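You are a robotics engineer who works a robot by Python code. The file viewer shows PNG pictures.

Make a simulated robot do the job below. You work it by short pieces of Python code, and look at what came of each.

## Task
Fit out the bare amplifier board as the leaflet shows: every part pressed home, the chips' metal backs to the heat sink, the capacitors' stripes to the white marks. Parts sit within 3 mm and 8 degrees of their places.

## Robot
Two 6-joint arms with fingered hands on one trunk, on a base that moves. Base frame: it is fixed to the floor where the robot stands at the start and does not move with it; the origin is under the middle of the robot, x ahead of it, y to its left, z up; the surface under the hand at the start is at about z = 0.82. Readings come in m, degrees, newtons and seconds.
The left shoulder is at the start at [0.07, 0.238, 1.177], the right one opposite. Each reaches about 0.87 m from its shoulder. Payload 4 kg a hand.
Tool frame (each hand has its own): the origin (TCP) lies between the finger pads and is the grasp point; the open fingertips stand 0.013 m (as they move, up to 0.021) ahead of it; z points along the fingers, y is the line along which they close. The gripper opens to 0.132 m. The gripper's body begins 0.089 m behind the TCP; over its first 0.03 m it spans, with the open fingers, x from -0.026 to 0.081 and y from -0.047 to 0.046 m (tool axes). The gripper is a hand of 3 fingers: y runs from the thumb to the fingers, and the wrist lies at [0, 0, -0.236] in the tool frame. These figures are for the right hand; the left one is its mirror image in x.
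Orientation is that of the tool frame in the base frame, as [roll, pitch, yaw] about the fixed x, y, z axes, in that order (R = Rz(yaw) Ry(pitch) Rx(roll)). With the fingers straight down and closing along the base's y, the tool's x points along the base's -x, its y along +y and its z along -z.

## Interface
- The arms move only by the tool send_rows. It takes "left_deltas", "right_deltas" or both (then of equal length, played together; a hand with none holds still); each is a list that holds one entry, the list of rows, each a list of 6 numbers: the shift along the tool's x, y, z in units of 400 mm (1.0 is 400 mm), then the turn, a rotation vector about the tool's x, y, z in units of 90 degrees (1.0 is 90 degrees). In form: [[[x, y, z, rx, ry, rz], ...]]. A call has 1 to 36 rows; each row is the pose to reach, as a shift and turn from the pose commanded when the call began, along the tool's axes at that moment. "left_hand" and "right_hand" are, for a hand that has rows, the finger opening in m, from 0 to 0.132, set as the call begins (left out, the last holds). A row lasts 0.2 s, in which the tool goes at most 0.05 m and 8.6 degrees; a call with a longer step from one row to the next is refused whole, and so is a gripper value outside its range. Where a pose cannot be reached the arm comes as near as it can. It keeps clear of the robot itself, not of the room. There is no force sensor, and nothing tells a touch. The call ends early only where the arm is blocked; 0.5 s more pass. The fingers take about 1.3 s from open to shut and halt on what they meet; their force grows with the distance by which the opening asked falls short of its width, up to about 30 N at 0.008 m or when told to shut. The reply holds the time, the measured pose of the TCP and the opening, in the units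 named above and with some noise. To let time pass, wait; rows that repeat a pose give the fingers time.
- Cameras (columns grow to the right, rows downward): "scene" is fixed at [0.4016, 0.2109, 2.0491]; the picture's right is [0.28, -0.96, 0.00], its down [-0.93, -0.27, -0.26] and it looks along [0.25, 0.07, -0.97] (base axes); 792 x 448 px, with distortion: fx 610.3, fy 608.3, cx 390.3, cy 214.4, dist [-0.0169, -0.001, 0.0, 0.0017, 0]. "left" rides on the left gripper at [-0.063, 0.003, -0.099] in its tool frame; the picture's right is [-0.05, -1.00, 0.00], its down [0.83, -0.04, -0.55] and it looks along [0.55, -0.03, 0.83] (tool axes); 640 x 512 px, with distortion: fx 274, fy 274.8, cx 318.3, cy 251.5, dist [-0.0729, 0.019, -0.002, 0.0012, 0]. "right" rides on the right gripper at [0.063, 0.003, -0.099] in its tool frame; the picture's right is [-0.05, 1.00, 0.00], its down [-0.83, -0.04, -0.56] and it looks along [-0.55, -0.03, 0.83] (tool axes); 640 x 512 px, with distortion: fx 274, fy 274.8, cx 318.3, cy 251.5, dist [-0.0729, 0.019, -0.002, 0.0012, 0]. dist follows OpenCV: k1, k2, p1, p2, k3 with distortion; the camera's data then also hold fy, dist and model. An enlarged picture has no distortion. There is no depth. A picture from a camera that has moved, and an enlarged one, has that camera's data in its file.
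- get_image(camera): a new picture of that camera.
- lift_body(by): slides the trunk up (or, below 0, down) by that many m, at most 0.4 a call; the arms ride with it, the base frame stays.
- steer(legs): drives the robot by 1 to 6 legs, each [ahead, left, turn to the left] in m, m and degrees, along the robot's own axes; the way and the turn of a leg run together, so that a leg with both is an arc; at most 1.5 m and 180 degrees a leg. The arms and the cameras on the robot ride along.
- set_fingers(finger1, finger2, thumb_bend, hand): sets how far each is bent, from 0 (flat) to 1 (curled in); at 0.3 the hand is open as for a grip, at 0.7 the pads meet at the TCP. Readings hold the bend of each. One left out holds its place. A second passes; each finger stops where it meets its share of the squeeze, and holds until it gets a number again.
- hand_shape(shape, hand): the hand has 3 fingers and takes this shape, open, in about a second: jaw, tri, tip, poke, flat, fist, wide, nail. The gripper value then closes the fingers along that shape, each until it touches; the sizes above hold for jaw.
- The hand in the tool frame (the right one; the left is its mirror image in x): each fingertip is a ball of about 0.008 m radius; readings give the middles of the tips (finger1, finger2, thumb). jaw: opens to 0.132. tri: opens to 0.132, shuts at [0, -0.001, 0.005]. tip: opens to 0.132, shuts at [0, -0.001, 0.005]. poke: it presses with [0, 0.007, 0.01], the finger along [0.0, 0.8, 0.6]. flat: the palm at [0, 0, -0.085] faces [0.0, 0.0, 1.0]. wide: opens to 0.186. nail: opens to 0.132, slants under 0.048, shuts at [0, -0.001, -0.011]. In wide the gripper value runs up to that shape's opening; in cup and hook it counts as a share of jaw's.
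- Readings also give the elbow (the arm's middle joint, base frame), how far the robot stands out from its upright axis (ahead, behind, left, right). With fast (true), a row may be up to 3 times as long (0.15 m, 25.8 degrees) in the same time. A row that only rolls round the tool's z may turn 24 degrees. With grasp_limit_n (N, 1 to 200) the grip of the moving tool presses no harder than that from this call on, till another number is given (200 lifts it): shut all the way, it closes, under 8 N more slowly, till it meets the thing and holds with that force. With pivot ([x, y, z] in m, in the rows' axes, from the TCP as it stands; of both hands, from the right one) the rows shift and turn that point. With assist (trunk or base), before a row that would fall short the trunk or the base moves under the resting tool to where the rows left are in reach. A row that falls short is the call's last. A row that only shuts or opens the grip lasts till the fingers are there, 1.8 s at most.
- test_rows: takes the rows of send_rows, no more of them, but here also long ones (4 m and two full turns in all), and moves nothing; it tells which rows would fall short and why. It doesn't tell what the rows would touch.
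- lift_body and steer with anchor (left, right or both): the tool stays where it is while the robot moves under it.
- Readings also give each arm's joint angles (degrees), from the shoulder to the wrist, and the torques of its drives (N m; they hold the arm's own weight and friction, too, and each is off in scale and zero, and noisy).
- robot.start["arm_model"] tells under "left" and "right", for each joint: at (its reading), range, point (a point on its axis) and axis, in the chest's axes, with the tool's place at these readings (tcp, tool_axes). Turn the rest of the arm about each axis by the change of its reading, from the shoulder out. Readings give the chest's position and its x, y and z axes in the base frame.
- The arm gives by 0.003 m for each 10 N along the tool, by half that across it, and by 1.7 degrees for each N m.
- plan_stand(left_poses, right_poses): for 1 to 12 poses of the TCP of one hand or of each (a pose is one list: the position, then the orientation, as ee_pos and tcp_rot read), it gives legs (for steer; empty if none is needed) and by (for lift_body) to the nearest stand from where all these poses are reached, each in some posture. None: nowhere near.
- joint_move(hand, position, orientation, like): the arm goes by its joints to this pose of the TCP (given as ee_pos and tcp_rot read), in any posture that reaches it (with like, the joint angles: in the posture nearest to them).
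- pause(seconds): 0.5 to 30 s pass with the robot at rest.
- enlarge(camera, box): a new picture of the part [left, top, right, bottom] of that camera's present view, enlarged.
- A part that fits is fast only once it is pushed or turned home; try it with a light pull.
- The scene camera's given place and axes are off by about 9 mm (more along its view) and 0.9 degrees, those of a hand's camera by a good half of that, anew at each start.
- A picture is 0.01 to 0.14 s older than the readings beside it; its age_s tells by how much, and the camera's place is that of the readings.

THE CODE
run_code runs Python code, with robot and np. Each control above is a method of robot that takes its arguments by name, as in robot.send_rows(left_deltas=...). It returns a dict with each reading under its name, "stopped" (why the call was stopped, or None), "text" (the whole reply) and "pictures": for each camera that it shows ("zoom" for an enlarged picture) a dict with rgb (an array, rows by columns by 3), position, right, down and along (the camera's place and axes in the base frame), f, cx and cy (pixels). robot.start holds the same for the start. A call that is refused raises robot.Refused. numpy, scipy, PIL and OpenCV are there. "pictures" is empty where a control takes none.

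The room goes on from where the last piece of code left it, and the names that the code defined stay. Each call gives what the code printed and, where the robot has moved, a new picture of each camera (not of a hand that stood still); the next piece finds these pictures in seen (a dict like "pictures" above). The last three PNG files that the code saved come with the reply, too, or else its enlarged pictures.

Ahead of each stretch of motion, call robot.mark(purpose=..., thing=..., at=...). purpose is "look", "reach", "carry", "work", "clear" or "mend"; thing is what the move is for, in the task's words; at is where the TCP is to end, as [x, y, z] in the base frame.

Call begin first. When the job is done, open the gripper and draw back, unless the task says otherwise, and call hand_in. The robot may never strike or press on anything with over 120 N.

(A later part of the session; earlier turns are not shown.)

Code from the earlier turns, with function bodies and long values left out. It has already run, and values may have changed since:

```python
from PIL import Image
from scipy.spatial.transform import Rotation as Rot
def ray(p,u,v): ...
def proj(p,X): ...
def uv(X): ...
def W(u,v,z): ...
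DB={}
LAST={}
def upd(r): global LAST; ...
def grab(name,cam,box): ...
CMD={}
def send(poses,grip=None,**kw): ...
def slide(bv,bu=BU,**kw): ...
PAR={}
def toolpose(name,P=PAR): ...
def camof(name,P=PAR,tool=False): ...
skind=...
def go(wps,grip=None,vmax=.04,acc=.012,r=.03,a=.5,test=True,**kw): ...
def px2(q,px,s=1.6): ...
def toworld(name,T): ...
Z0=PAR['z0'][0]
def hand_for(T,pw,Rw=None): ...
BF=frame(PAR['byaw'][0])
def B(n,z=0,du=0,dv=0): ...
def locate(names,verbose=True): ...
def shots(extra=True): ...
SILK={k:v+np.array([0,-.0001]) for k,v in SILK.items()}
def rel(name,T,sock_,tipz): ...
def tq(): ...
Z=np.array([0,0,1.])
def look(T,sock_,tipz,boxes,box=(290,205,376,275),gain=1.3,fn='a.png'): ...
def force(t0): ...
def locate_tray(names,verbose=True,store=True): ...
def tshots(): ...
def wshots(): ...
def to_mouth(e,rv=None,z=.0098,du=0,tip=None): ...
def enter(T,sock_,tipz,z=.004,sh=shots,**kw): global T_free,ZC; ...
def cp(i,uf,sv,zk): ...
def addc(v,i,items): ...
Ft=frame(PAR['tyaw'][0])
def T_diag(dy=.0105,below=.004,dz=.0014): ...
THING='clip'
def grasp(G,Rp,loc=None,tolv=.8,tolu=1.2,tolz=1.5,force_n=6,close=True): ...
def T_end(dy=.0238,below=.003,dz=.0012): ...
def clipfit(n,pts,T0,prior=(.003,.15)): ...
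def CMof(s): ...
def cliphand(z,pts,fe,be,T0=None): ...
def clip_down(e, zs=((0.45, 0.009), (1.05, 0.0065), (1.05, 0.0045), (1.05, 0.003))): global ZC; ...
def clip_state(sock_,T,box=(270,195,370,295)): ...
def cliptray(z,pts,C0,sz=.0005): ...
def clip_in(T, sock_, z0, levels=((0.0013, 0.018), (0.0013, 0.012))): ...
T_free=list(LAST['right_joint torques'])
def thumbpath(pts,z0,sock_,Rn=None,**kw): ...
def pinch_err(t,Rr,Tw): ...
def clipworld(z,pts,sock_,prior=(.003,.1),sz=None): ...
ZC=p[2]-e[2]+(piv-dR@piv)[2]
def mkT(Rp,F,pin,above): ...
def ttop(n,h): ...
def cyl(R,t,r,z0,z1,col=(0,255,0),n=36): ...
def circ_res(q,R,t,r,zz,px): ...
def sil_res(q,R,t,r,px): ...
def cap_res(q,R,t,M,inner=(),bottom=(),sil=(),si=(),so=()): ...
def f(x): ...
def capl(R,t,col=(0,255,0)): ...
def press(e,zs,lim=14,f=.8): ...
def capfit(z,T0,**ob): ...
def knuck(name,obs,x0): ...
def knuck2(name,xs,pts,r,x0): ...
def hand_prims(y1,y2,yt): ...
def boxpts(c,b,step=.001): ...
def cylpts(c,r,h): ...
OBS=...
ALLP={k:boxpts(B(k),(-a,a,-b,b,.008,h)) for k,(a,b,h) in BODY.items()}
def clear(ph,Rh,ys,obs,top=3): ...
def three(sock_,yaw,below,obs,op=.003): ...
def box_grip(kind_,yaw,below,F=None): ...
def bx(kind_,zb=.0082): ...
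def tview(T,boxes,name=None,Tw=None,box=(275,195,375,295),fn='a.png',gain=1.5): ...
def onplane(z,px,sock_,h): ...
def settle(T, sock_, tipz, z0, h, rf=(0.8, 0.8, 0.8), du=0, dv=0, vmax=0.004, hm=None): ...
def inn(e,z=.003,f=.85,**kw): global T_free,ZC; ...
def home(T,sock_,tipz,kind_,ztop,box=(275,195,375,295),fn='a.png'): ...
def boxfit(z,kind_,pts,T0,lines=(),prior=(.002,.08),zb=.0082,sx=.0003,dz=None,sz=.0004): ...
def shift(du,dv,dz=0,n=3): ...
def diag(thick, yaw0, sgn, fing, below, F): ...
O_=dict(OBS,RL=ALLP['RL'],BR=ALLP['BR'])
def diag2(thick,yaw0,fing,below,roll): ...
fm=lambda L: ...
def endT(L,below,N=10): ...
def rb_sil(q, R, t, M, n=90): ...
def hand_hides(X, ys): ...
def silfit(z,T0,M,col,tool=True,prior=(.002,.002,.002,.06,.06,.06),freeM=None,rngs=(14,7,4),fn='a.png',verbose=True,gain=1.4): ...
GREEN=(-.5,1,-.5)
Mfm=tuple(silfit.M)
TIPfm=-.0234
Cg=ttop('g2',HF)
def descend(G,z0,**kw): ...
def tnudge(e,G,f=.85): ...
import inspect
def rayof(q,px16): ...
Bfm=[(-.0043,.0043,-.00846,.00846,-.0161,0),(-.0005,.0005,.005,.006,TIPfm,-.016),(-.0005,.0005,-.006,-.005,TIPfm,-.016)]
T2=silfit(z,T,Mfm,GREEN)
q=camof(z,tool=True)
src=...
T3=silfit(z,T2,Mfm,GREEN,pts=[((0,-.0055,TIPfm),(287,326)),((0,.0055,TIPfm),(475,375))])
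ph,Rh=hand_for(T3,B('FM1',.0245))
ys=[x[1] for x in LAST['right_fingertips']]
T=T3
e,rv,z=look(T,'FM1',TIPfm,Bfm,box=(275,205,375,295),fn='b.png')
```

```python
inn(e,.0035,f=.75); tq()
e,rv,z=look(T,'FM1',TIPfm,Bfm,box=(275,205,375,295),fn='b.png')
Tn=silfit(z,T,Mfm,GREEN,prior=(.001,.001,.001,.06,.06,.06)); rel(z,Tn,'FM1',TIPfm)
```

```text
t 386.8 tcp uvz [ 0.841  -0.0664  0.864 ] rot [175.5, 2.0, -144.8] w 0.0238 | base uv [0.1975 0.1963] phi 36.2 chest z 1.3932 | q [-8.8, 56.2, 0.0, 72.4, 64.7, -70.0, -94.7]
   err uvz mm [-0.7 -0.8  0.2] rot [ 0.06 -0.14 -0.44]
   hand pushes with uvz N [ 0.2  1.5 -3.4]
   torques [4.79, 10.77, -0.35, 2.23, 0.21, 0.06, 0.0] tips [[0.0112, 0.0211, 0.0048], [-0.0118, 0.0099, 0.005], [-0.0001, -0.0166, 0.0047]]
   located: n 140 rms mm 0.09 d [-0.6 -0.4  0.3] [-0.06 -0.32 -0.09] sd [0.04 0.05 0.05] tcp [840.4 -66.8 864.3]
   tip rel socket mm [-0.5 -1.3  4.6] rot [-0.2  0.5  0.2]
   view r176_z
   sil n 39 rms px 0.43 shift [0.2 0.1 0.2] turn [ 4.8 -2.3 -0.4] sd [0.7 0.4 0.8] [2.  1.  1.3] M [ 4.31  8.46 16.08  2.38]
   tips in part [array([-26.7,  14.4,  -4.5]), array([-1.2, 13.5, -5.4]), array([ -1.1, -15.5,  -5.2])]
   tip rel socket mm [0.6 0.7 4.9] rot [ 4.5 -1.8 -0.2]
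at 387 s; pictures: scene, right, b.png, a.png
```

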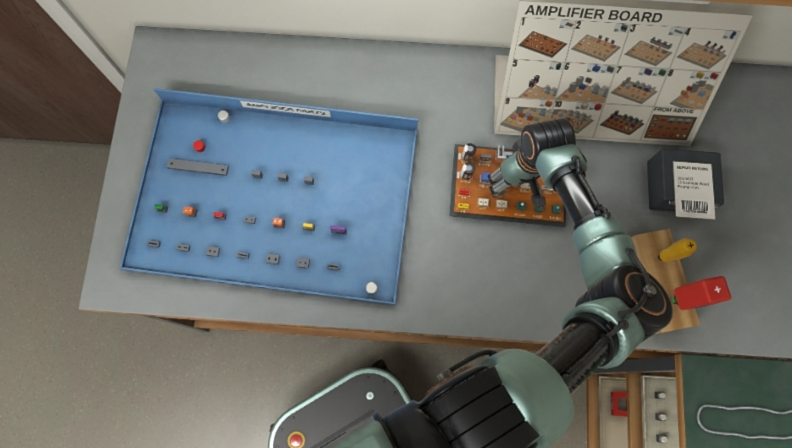

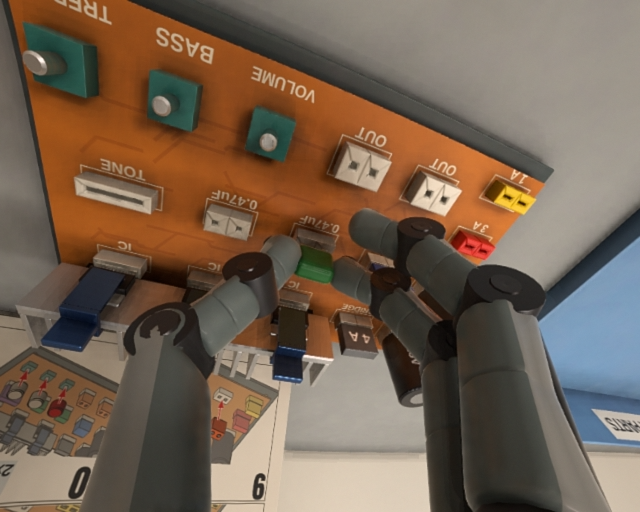

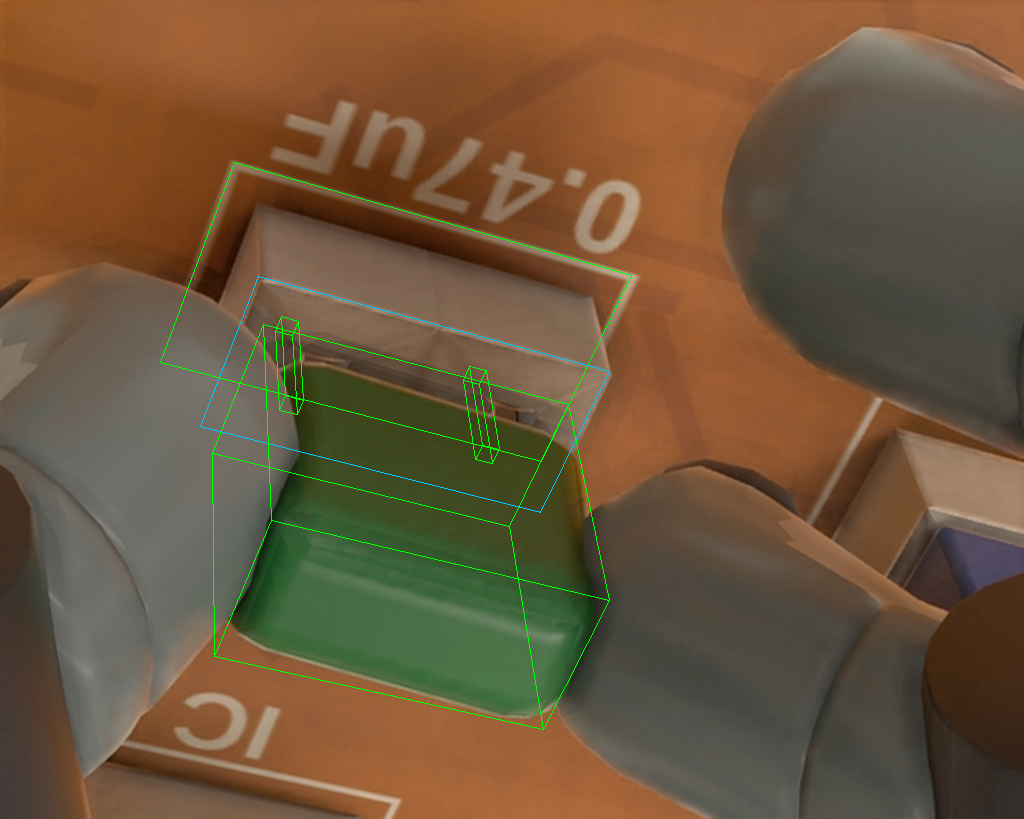

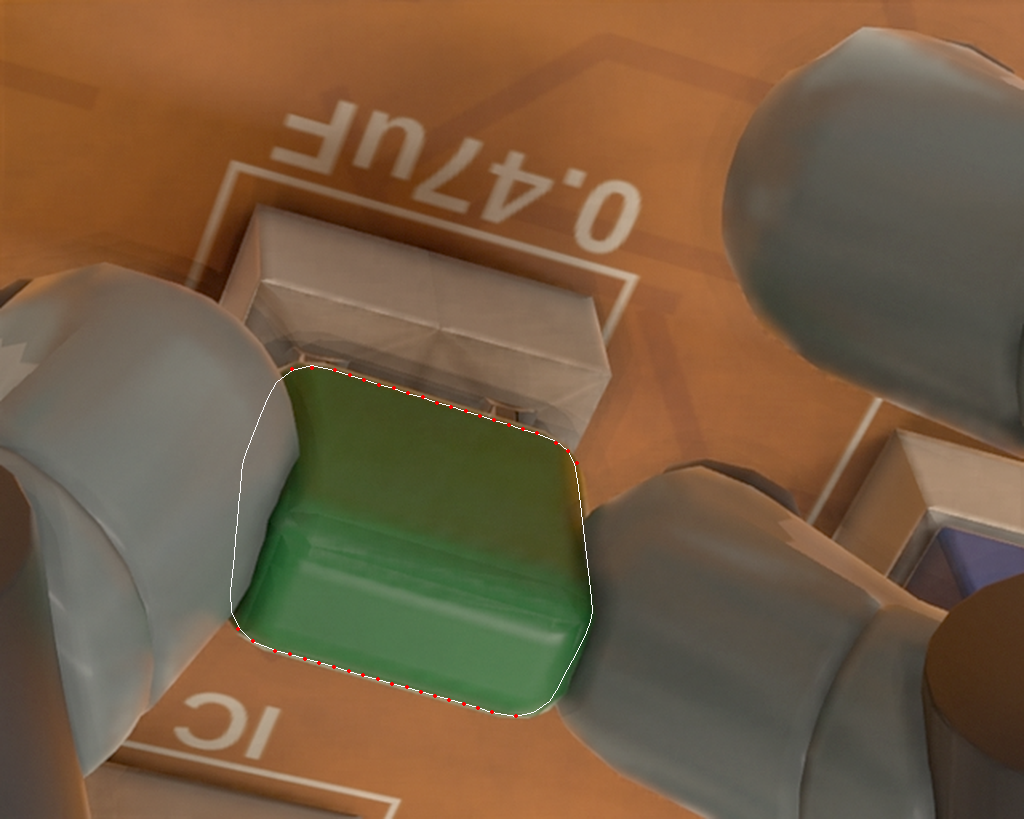

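```python
def pz2(zs,du=0,dv=0,**kw):
    p=CMD['p']*[1,1,0]; R=CMD['R']; d=BF@np.array([du,dv,0])/1000
    send([(p+d*min(1,(k+1)/2)+Z*(ZC+h/1000),R) for k,h in enumerate(zs)],**kw); force(T_free)
pz2([3.5,3.2,2,.6,-.8,-2.2],du=.4,dv=1.3); tq()
e,rv,z=look(T,'FM1',TIPfm,Bfm,box=(275,205,375,295),fn='b.png')
Tn=silfit(z,Tn,Mfm,GREEN,prior=(.001,.001,.002,.06,.06,.06)); rel(z,Tn,'FM1',TIPfm)
```

```text
t 388.4 tcp uvz [ 0.8425 -0.0647  0.858 ] rot [175.4, 2.0, -144.7] w 0.0227 | base uv [0.1975 0.1963] phi 36.2 chest z 1.3932 | q [-7.4, 54.8, 0.0, 71.0, 63.4, -70.3, -95.7]
   err uvz mm [ 0.4 -0.4 -0.1] rot [ 0.15 -0.1  -0.33]
   hand pushes with uvz N [-0.1  1.1 -1.1]
   torques [5.24, 11.51, -0.28, 2.53, 0.12, -0.04, 0.01] tips [[0.0112, 0.0211, 0.0048], [-0.0127, 0.0092, 0.0059], [0.0006, -0.0155, 0.0037]]
   located: n 137 rms mm 0.09 d [-0.7  0.8  0.6] [-0.01 -0.3  -0.11] sd [0.04 0.04 0.04] tcp [841.8 -64.  858.6]
   tip rel socket mm [ 0.9  1.6 -1.2] rot [-0.1  0.6  0.3]
   view r177_z
   sil n 14 rms px 0.48 shift [-0.2 -0.  -0.8] turn [-1.7  0.2  3.8] sd [1.  1.  1.4] [5.4 3.4 4.3] M [ 4.31  8.46 16.08  2.38]
   tips in part [array([-25.5,  16.2,  -3.3]), array([ 1. , 13.4, -5.1]), array([ -2.9, -14.5,  -3.8])]
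   tip rel socket mm [ 1.8  3.  -1.8] rot [ 2.9 -1.8  3.7]
at 388 s; pictures: scene, right, b.png, a.png
```

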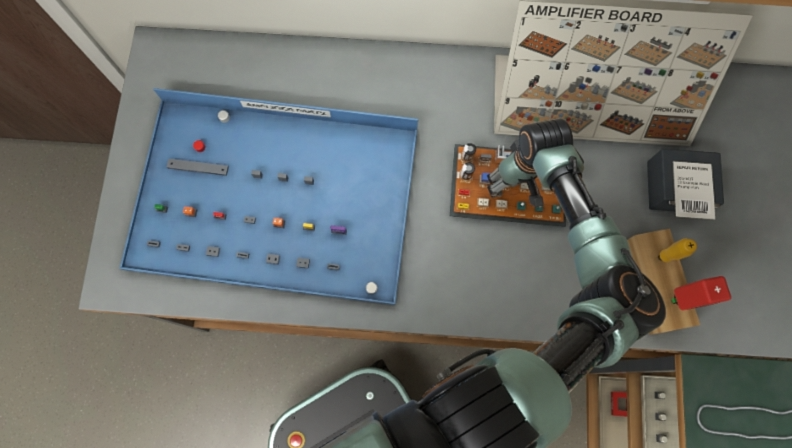

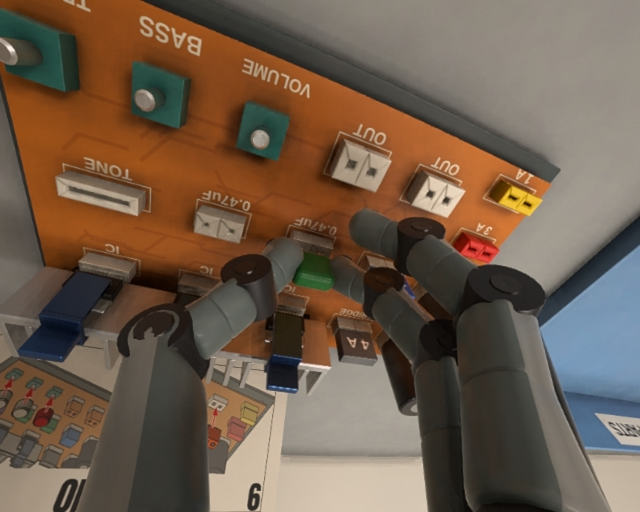

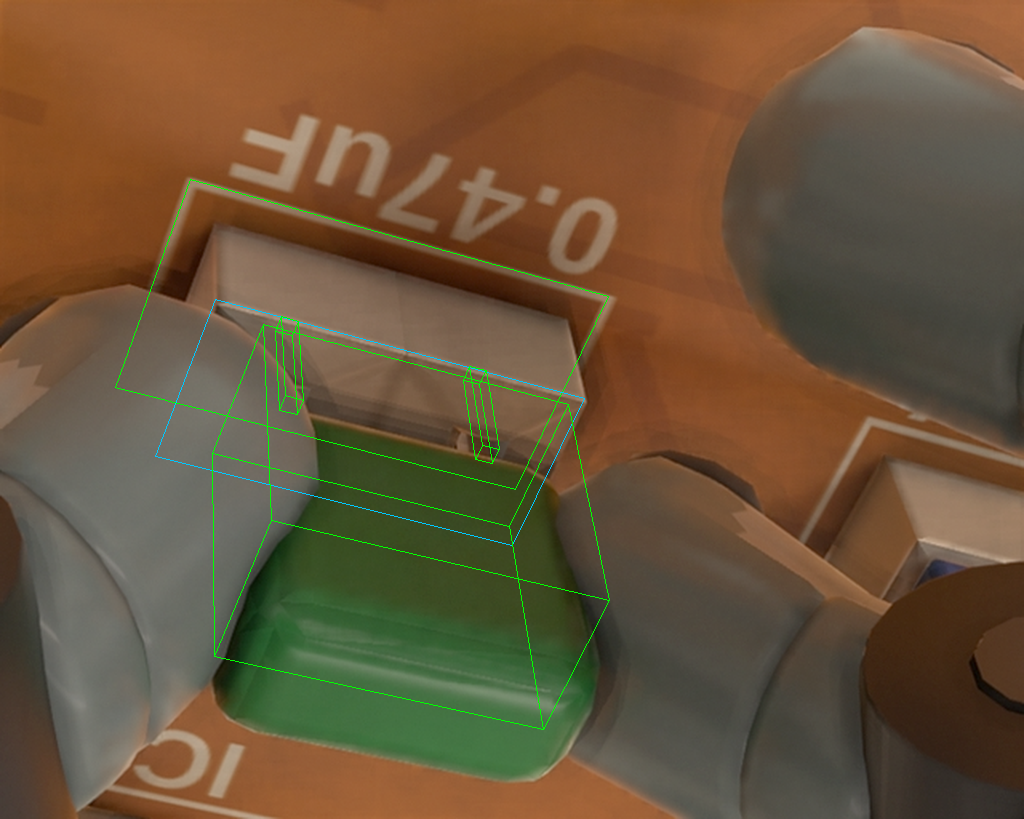

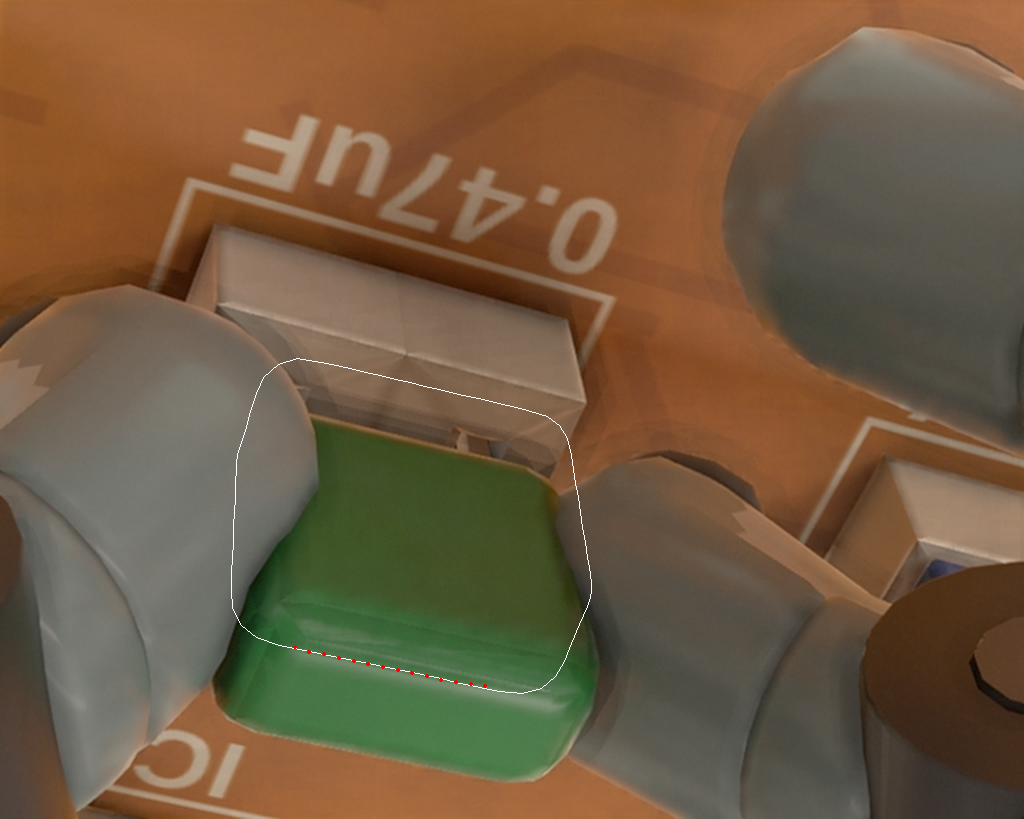

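```python
t,R=toolpose(z); T0=(R.T@BF,R.T@(B('FM1',.005-TIPfm)-t))
Tn=silfit(z,T0,Mfm,GREEN,prior=(.002,.002,.002,.1,.1,.1),rngs=(25,14,7,4)); rel(z,Tn,'FM1',TIPfm)
Rw,pw=toworld(z,Tn); print('top',(BF.T@(pw-B('FM1'))*1000).round(1))
print(LAST['right_bend'])
```

```text
sil n 39 rms px 0.86 shift [0.2 0.8 0.9] turn [-1.9  0.6 -0.6] sd [1.4 0.5 1.5] [2.  2.1 1.5] M [ 4.31  8.46 16.08  2.38]
   tips in part [array([-25.5,  15.8, -10.8]), array([  1.2,  15. , -11.7]), array([ -0.7, -13. , -12.9])]
   tip rel socket mm [-0. -0.  6.] rot [-1.9  0.6 -0.6]
top [ 0.2  0.8 29.3]
[0.62, 0.69, 0.66]
at 388 s; pictures: a.png
```

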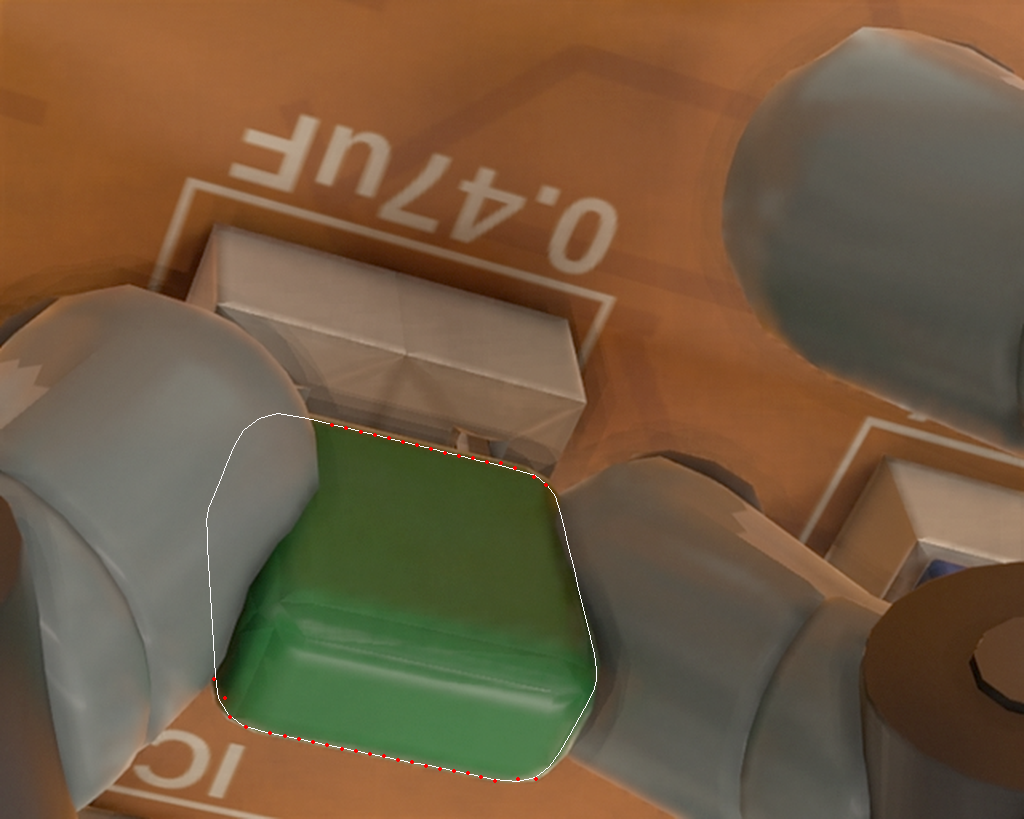

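```python
r=upd(robot.set_fingers(finger2=.715,thumb_bend=.673,hand='right')); print(r['right_bend'],r['right_gripper_width']); tq(); force(T_free)
print('err',(uv(np.array(r['right_ee_pos'])-CMD['p'])*1000).round(1))
def fmlook(sock_,T0,prior=(.002,.002,.002,.1,.1,.1),M=None,col=None,tip=None,box=(275,205,375,295),**kw):
    names=shots(); locate(names); z=names[0][:-1]+'z'; grab(z,'right',list(box))
    Tn=silfit(z,T0,M or Mfm,GREEN if col is None else col,prior=prior,rngs=(20,14,7,4),**kw); e,rv=rel(z,Tn,sock_,tip or TIPfm)
    Rw,pw=toworld(z,Tn); print('   top',(BF.T@(pw-B(sock_))*1000).round(1),z); return Tn,e,z
Tn,e,z=fmlook('FM1',Tn)
```

```text
[0.62, 0.69, 0.66] 0.0232
   torques [5.09, 12.0, -0.29, 2.66, 0.26, 0.01, 0.03] tips [[0.0112, 0.0211, 0.0048], [-0.0119, 0.0096, 0.0054], [0.0, -0.0154, 0.004]]
   hand pushes with uvz N [-0.2  1.1 -0.3]
err [ 0.3 -0.9 -0.4]
   located: n 139 rms mm 0.09 d [-0.8  0.9  0.5] [ 0.01 -0.31 -0.13] sd [0.04 0.04 0.04] tcp [841.5 -64.3 858.2]
   sil n 39 rms px 0.79 shift [ 0.8 -2.4  0.4] turn [ 5.8  1.4 -1.2] sd [1.5 0.8 1.4] [2.  2.3 1.6] M [ 4.31  8.46 16.08  2.38]
   tips in part [array([-26.3,  16.5, -13.6]), array([ -0.5,  16.2, -13.3]), array([ -0.4, -11.5, -12.4])]
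   tip rel socket mm [-0.1 -0.4  6.1] rot [ 3.9  1.9 -1.8]
   top [ 0.6 -2.1 29.5] r178_z
at 390 s; pictures: scene, a.png
```

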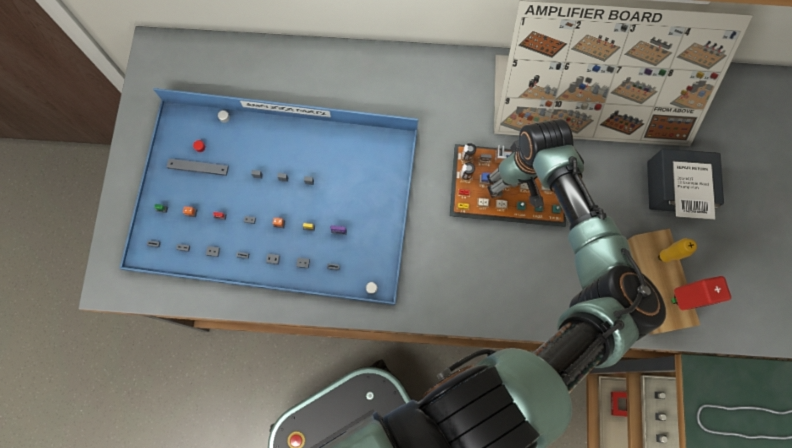

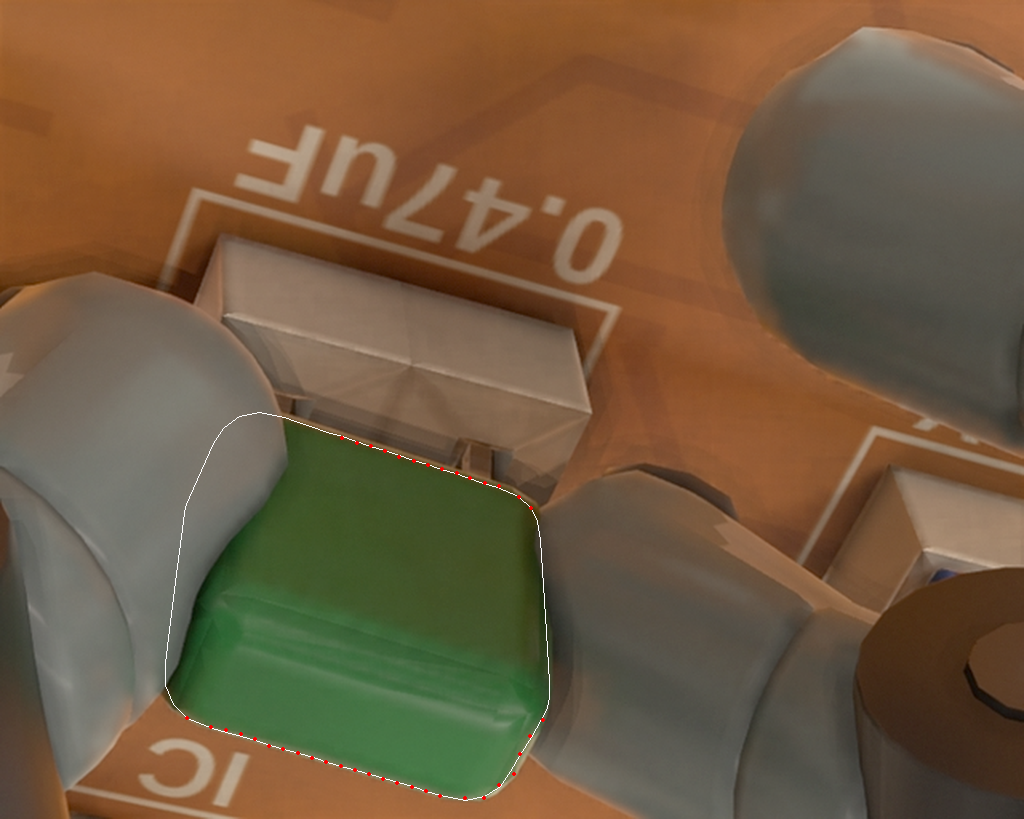

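```python
r=robot.get_image(camera='right'); print(r['text'][:1500])
```

```text
taken
at 390 s; pictures: none, as the robot has not moved
```

```python
pz2([-2.2,-2.8,-3.8,-4.8,-5.6],du=-.2,dv=1.0); tq(); print(LAST['right_bend'])
Tn,e,z=fmlook('FM1',Tn)
```

```text
t 391.1 tcp uvz [ 0.8417 -0.0627  0.8567] rot [175.5, 2.0, -144.7] w 0.0262 | base uv [0.1975 0.1963] phi 36.2 chest z 1.3932 | q [-7.1, 54.2, 0.0, 70.8, 62.8, -70.3, -95.7]
   err uvz mm [-0.2  0.6  2. ] rot [ 0.06 -0.14 -0.34]
   hand pushes with uvz N [-0.2  0.1 -3.3]
   torques [3.84, 11.35, -0.37, 1.84, -0.04, -0.08, 0.02] tips [[0.0112, 0.0211, 0.0048], [-0.0118, 0.006, 0.0043], [0.0, -0.019, 0.0058]]
[0.62, 0.71, 0.66]
   located: n 132 rms mm 0.09 d [-0.1  0.6 -0.4] [ 0.04 -0.34 -0.11] sd [0.04 0.05 0.04] tcp [841.7 -62.2 856.3]
   sil n 40 rms px 1.11 shift [ 0.8 -1.   1.8] turn [-2.5  1.5  1.5] sd [1.3 0.4 1.2] [4.2 2.2 3.6] M [ 4.31  8.46 16.08  2.38]
   tips in part [array([-26.2,  18.8, -15.4]), array([  0.9,  14.4, -13.4]), array([  0.5, -13.1, -16.6])]
   tip rel socket mm [ 0.3 -0.4  5.9] rot [ 1.4  3.3 -0.2]
   top [ 1.6 -1.  29.3] r179_z
at 391 s; pictures: scene, a.png
```

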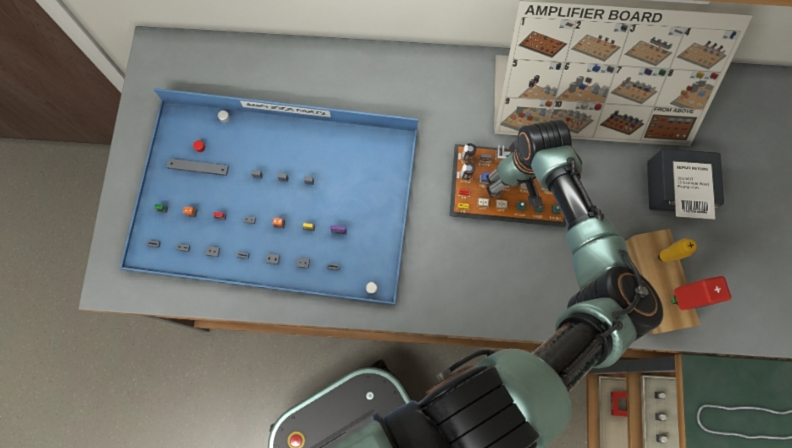

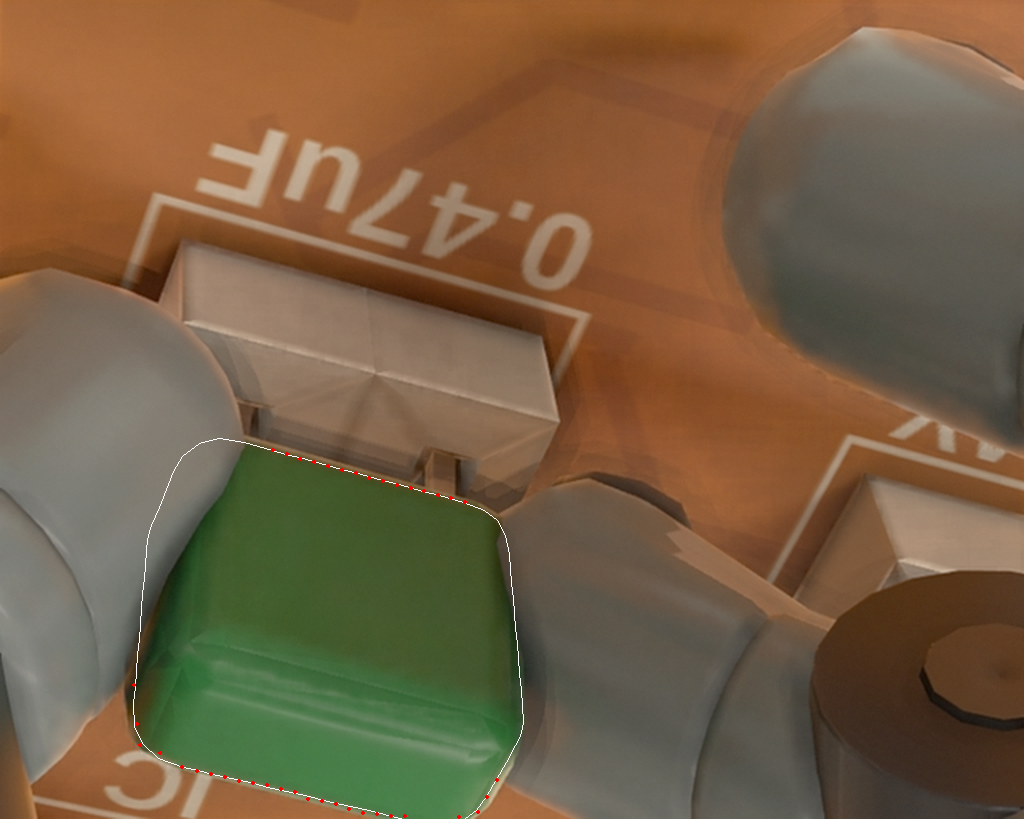

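```python
im=DB['r174_z']['rgb']; print(im.shape)
def crop16(name,box,s,gain=1.3):
    b=[int(v/1.6) for v in box]; I=Image.fromarray(np.clip(DB[name]['rgb']*gain,0,255).astype(np.uint8)).crop(b); return I.resize((I.width*s,I.height*s),Image.BICUBIC)
A=crop16('r174_z',(270,160,560,330),5); B2=crop16('r179_z',(220,370,510,540),5,gain=2.0)
I=Image.new('RGB',(A.width,A.height+B2.height)); I.paste(A,(0,0)); I.paste(B2,(0,A.height)); I.save('a.png'); print(I.size)
grab('tmp','right',[185,190,260,250]); Image.fromarray(np.clip(DB['tmp']['rgb']*1.3,0,255).astype(np.uint8)).resize((1024,819),Image.BICUBIC).save('b.png')
```

```text
(512, 640, 3)
(910, 1060)
at 391 s; pictures: a.png, b.png
```

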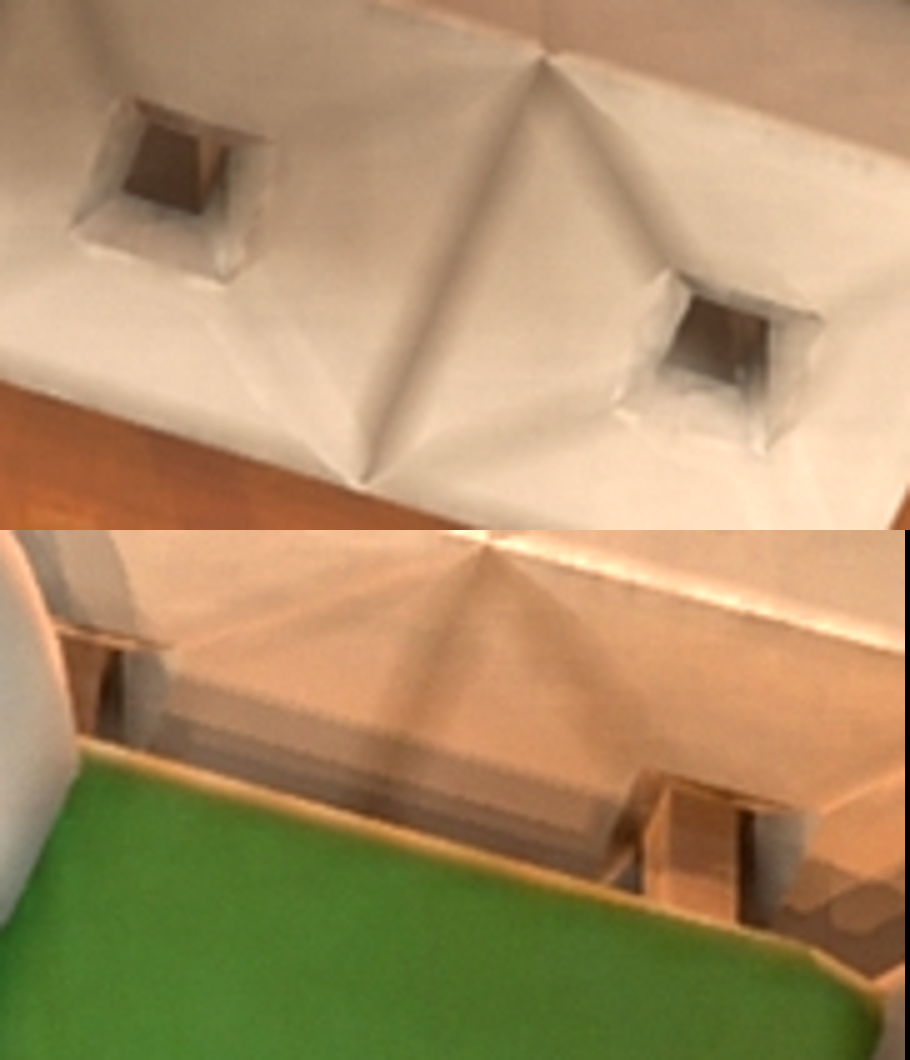

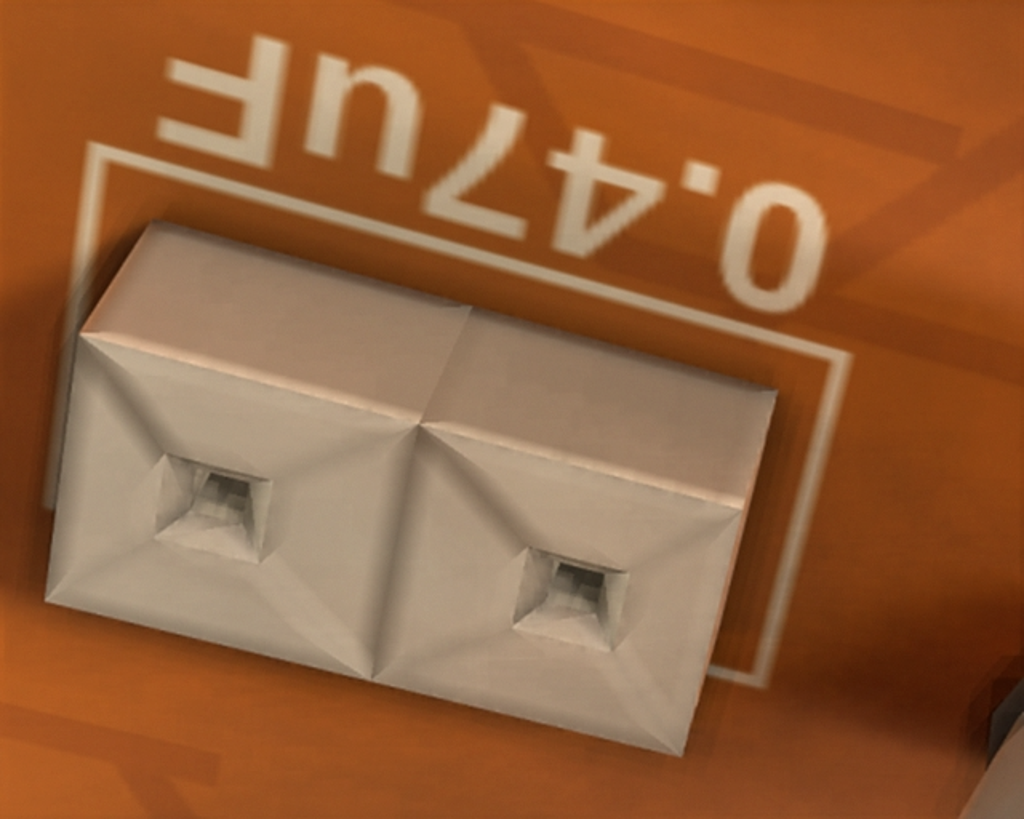

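```python
z='r179_z'; grab(z,'right',[255,205,385,310]); t,R=toolpose(z)
T0=(R.T@BF,R.T@(B('FM1',.006-TIPfm)-t))
Tn=silfit(z,T0,Mfm,GREEN,prior=(.002,.002,.002,.1,.1,.1),rngs=(20,14,7,4)); rel(z,Tn,'FM1',TIPfm)
for p_ in LAST['right_fingertips']:
    X=BF.T@(t+R@np.array(p_)-B('FM1'))*1000; hs=(SILK[skind['FM1']]-.0018)*1000
    d=np.maximum(np.abs(X-[0,0,4])-[hs[0],hs[1],4],0); print(X.round(1),'to socket',np.linalg.norm(d).round(1),hs)
print({k:v for k,v in PAR.items() if k.startswith('b_') or k.startswith('h_')})
```

```text
sil n 36 rms px 0.89 shift [ 0.7 -1.4  0.7] turn [ 2.2  2.  -0.2] sd [1.3 0.5 1.3] [3.9 2.2 3.3] M [ 4.31  8.46 16.08  2.38]
   tips in part [array([-25.7,  19. , -15.8]), array([  1.4,  14.6, -14.4]), array([  1. , -12.9, -17.3])]
   tip rel socket mm [-0.1 -0.5  6.7] rot [ 2.2  2.  -0.2]
[-25.4  18.3  16. ] to socket 23.3 [ 5.0585 10.008 ]
[ 1.8 13.7 16.2] to socket 9.0 [ 5.0585 10.008 ]
[  1.1 -13.7  12.3] to socket 5.7 [ 5.0585 10.008 ]
{'h_tone': array([0.005, 0.016]), 'b_tone': array([0.0032, 0.0147, 0.0316]), 'h_film': array([0.0063, 0.0112]), 'b_film': array([0.0043, 0.0089, 0.0242]), 'h_chip': array([0.0046, 0.012 ]), 'b_chip': array([0.004, 0.01 , 0.025]), 'h_bridge': array([0.0055, 0.0127]), 'b_bridge': array([0.0034, 0.0109, 0.0261]), 'h_relay': array([0.0092, 0.0119]), 'b_relay': array([0.0074, 0.0098, 0.0243]), 'h_term': array([0.0083, 0.011 ]), 'b_term': array([0.0063, 0.009 , 0.0235]), 'h_fuse': array([0.0056, 0.0115]), 'b_fuse': array([0.0033, 0.0095, 0.0223]), 'h_cap': array([0.0091, 0.0119]), 'b_cap': array([0.004, 0.01 , 0.047])}
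at 391 s; pictures: a.png
```

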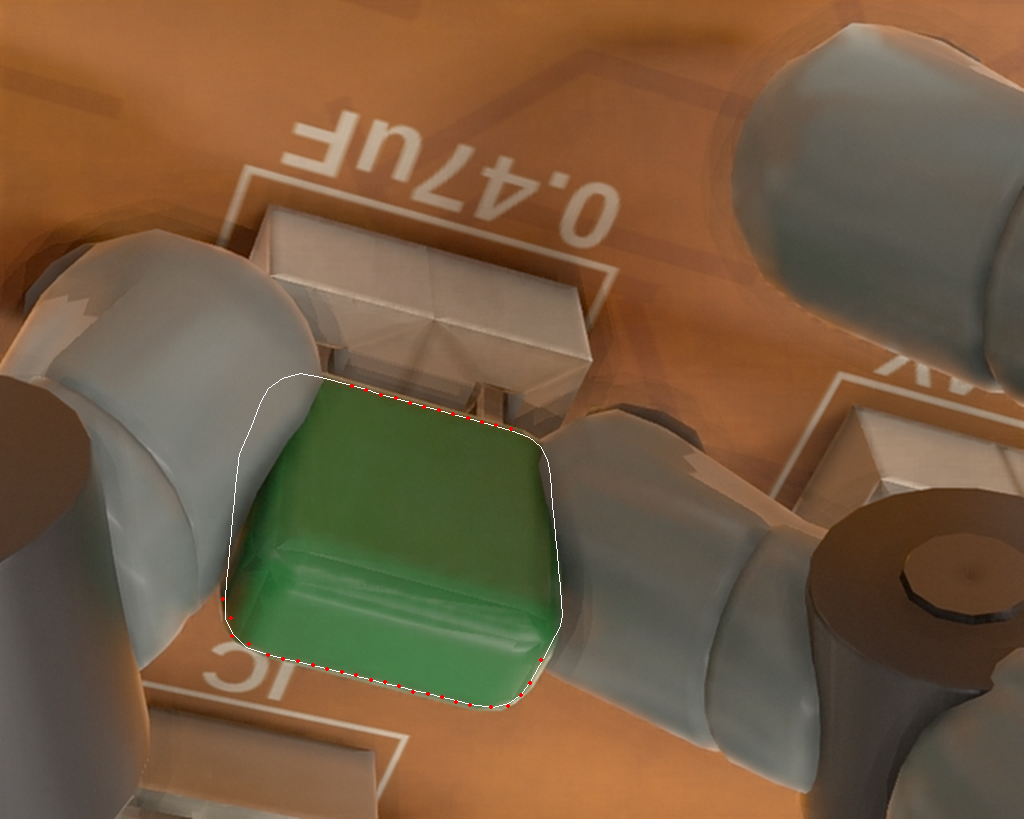

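```python
p=CMD['p']*[1,1,0]; R=CMD['R']; d=BF@np.array([0,-.0012,0])
robot.mark(purpose='mend',thing=THING,at=list(p+d+Z*(ZC+.016)))
send([(p+d*min(1,(k+1)/3)+Z*(ZC+h/1000),R) for k,h in enumerate([-4.7,-3.6,-2.3,-.8,1.2,4,7.5,11.5,16])]); tq(); print(LAST['right_bend'])
Tn,e,z=fmlook('FM1',Tn,box=(255,205,385,310),prior=(.003,.003,.003,.2,.2,.2))
```

```text
t 393.4 tcp uvz [ 0.8404 -0.0637  0.8754] rot [175.4, 2.0, -144.7] w 0.0263 | base uv [0.1975 0.1963] phi 36.2 chest z 1.3932 | q [-10.2, 58.2, 0.0, 74.8, 66.4, -70.1, -93.0]
   err uvz mm [-1.5  0.8 -0.9] rot [ 0.15 -0.1  -0.33]
   torques [4.05, 13.18, -0.32, 2.51, 0.04, -0.14, 0.1] tips [[0.0112, 0.0211, 0.0048], [-0.012, 0.0053, 0.0043], [0.0, -0.019, 0.0058]]
[0.62, 0.71, 0.65]
   located: n 153 rms mm 0.09 d [-0.2  0.4  0. ] [-0.13 -0.13 -0.16] sd [0.06 0.07 0.06] tcp [840.2 -63.3 875.4]
   sil n 34 rms px 0.9 shift [ 0.5 -0.5 -1.7] turn [ 0.1 -1.8 -0.7] sd [2.  0.7 1.8] [4.  2.8 3.2] M [ 4.31  8.46 16.08  2.38]
   tips in part [array([-26.8,  19.2, -13.3]), array([  0.9,  14.6, -12.8]), array([  0.2, -12.4, -15.5])]
   tip rel socket mm [-0.5 -2.1 24.1] rot [ 2.2  0.5 -1. ]
   top [-0.3 -3.  47.5] r180_z
at 393 s; pictures: scene, right, a.png
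```

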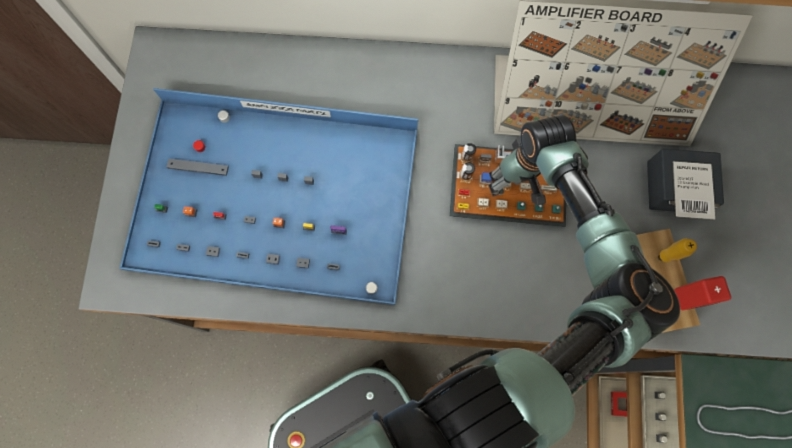

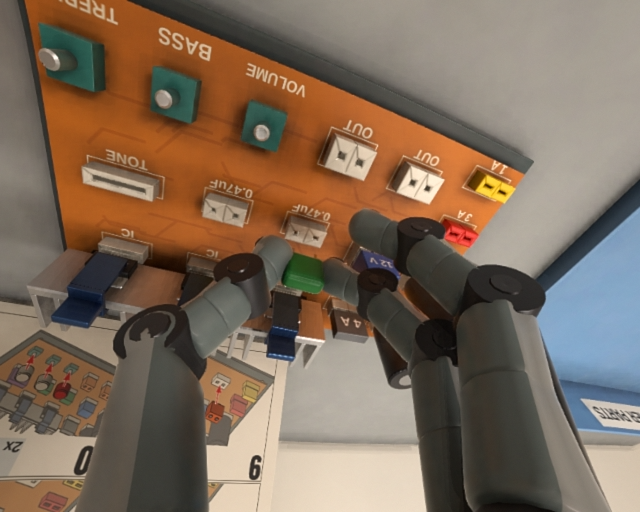

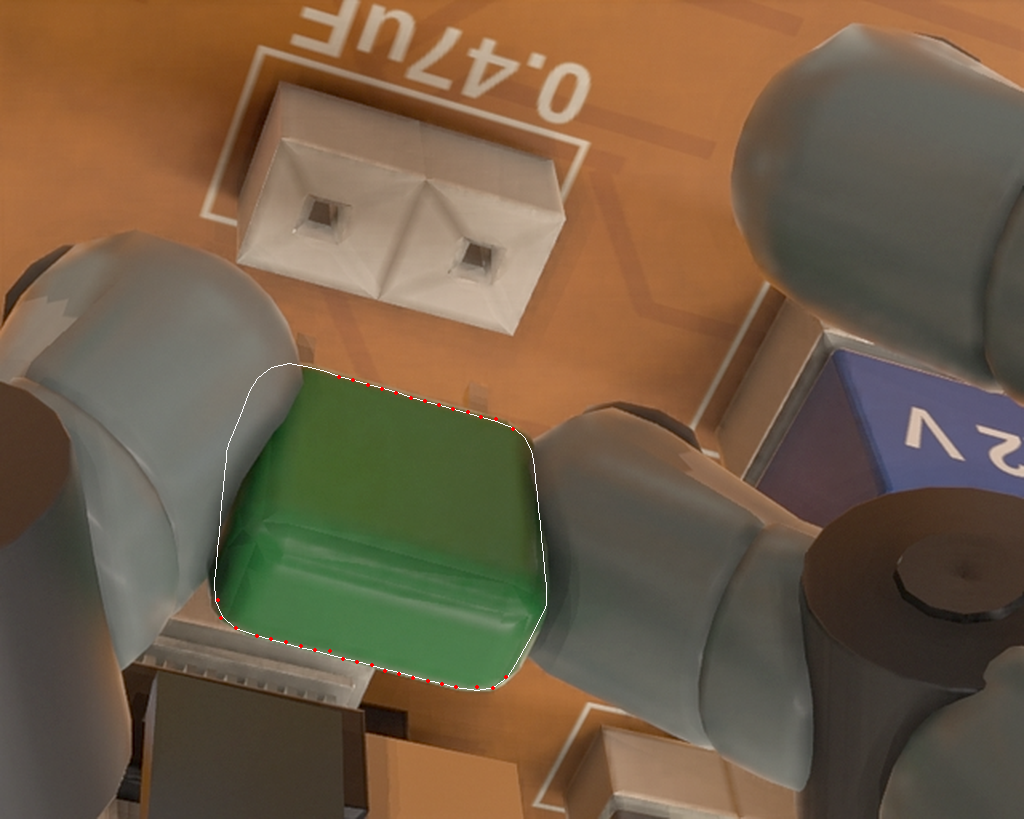

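```python
print([k for k in DB if k.startswith('r17') or k.startswith('r18')][-30:])
def attool(name,px,zt):
    q=camof(name,tool=True); o,d=ray(q,*px2(q,px)); return ((o+d*(zt-o[2])/d[2])*1000).round(1)
for nm,f2,th in [('r171_a',(815,438),(75,325)),('r172_a',(640,441),(85,317)),('r173_a',(640,441),(97,314)),('r174_z',(672,454),(18,301)),('r177_z',(640,455),(45,300)),('r178_z',(618,470),(20,285)),('r180_z',(585,410),(70,247))]:
    if nm in DB: print(nm,attool(nm,f2,.012),attool(nm,th,.012))
```

```text
['r175_a', 'r175_t0', 'r175_t1', 'r175_t2', 'r175_z', 'r176_a', 'r176_t0', 'r176_t1', 'r176_t2', 'r176_z', 'r177_a', 'r177_t0', 'r177_t1', 'r177_t2', 'r177_z', 'r178_a', 'r178_t0', 'r178_t1', 'r178_t2', 'r178_z', 'r179_a', 'r179_t0', 'r179_t1', 'r179_t2', 'r179_z', 'r180_a', 'r180_t0', 'r180_t1', 'r180_t2', 'r180_z']
r171_a [-6.4 22.5 12. ] [  4.6 -22.5  12. ]
r172_a [-5.9 11.5 12. ] [  5.1 -21.8  12. ]
r173_a [-5.9 11.5 12. ] [  5.3 -21.1  12. ]
r174_z [-6.2 10.5 12. ] [  4.8 -21.6  12. ]
r177_z [-6.2  8.9 12. ] [  4.8 -20.3  12. ]
r178_z [-7.1  7.7 12. ] [  5.7 -21.4  12. ]
r180_z [-7.4  4.3 12. ] [  5.7 -24.9  12. ]
at 393 s; pictures: none, as the robot has not moved
```

```python
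T=silfit(z,Tn,Mfm,GREEN,prior=(.001,.001,.001,.1,.1,.1),pts=[((0,-.0055,TIPfm),(305,338)),((0,.0055,TIPfm),(479,388))],fn='b.png')
HT=Z0+.0077
ph,Rh=hand_for(T,Cg*[1,1,0]+Z*(HT+.013-TIPfm),Ft); print(uv(ph))
robot.mark(purpose='mend',thing=THING,at=list(ph))
p=CMD['p']; up=p*[1,1,0]+Z*.925
mid=W(.722,.196+.11,.925)
go([(up,CMD['R']),(mid,Rh)],vmax=.04,acc=.007,r=.025,a=0); slide(.343)
go([(ph+Z*.02,Rh),(ph,Rh)],vmax=.02,acc=.005,r=.008,a=0)
def trel(z,T,C=None,tipz=None):
    C=Cg if C is None else C; tipz=tipz or TIPfm
    Rw,pw=toworld(z,T); e=Ft.T@(pw+Rw@[0,0,tipz]-(C*[1,1,0]+Z*Z0)); rv=Rot.from_matrix(Ft.T@Rw).as_rotvec(); print('   tip rel holder mm',(e*1000).round(1),'rot',np.degrees(rv).round(1)); return e,rv
locate_tray(tshots()); z=tview(T,Bfm,Tw=(Ft,Cg),box=(255,205,385,310)); e,rv=trel(z,T)
```

```text
sil n 34 rms px 1.17 shift [ 0.3 -0.1 -0.3] turn [1.9 0.9 1.6] sd [0.5 0.3 0.6] [0.8 0.5 0.9] M [ 4.31  8.46 16.08  2.38]
   tips in part [array([-26.4,  19.6, -14.1]), array([  1.2,  14.2, -13. ]), array([ -0.2, -12.8, -14.8])]
[0.7151 0.4594 0.8597]
t 397.7 tcp uvz [0.7222 0.3041 0.9259] rot [179.9, 1.7, -146.9] w 0.0138 | base uv [0.1975 0.1963] phi 36.2 chest z 1.3939 | q [12.7, -3.2, 0.0, 96.3, -3.6, -107.2, -76.1]
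   err uvz mm [ 0.2 -1.9  0.9] rot [ 0.04 -0.08 -0.11]
t 399.7 tcp uvz [0.7223 0.4487 0.9261] rot [-180.0, 1.8, -147.1] w 0.0138 | base uv [0.1987 0.3392] phi 36.2 chest z 1.3941 | q [12.7, -3.2, 0.0, 96.4, -3.6, -107.3, -76.1]
t 401.7 tcp uvz [0.7161 0.4583 0.8603] rot [179.9, 1.8, -147.1] w 0.0137 | base uv [0.1987 0.339 ] phi 36.2 chest z 1.3939 | q [11.3, -4.7, 0.0, 85.9, -5.0, -95.5, -75.3]
   err uvz mm [ 1.  -1.1  0.6] rot [ 0.08 -0.17 -0.31]
   tray: n 95 rms mm 0.14 d [-0.7  1.9 -1. ] [-0.06  0.05 -0.12] sd [0.08 0.08 0.11] tcp [715.3 460.2 859.3]
   tip rel holder mm [ 0.2  0.8 20.3] rot [ 0.  -0.1 -0.4]
at 402 s; pictures: scene, right, left, b.png, a.png
```

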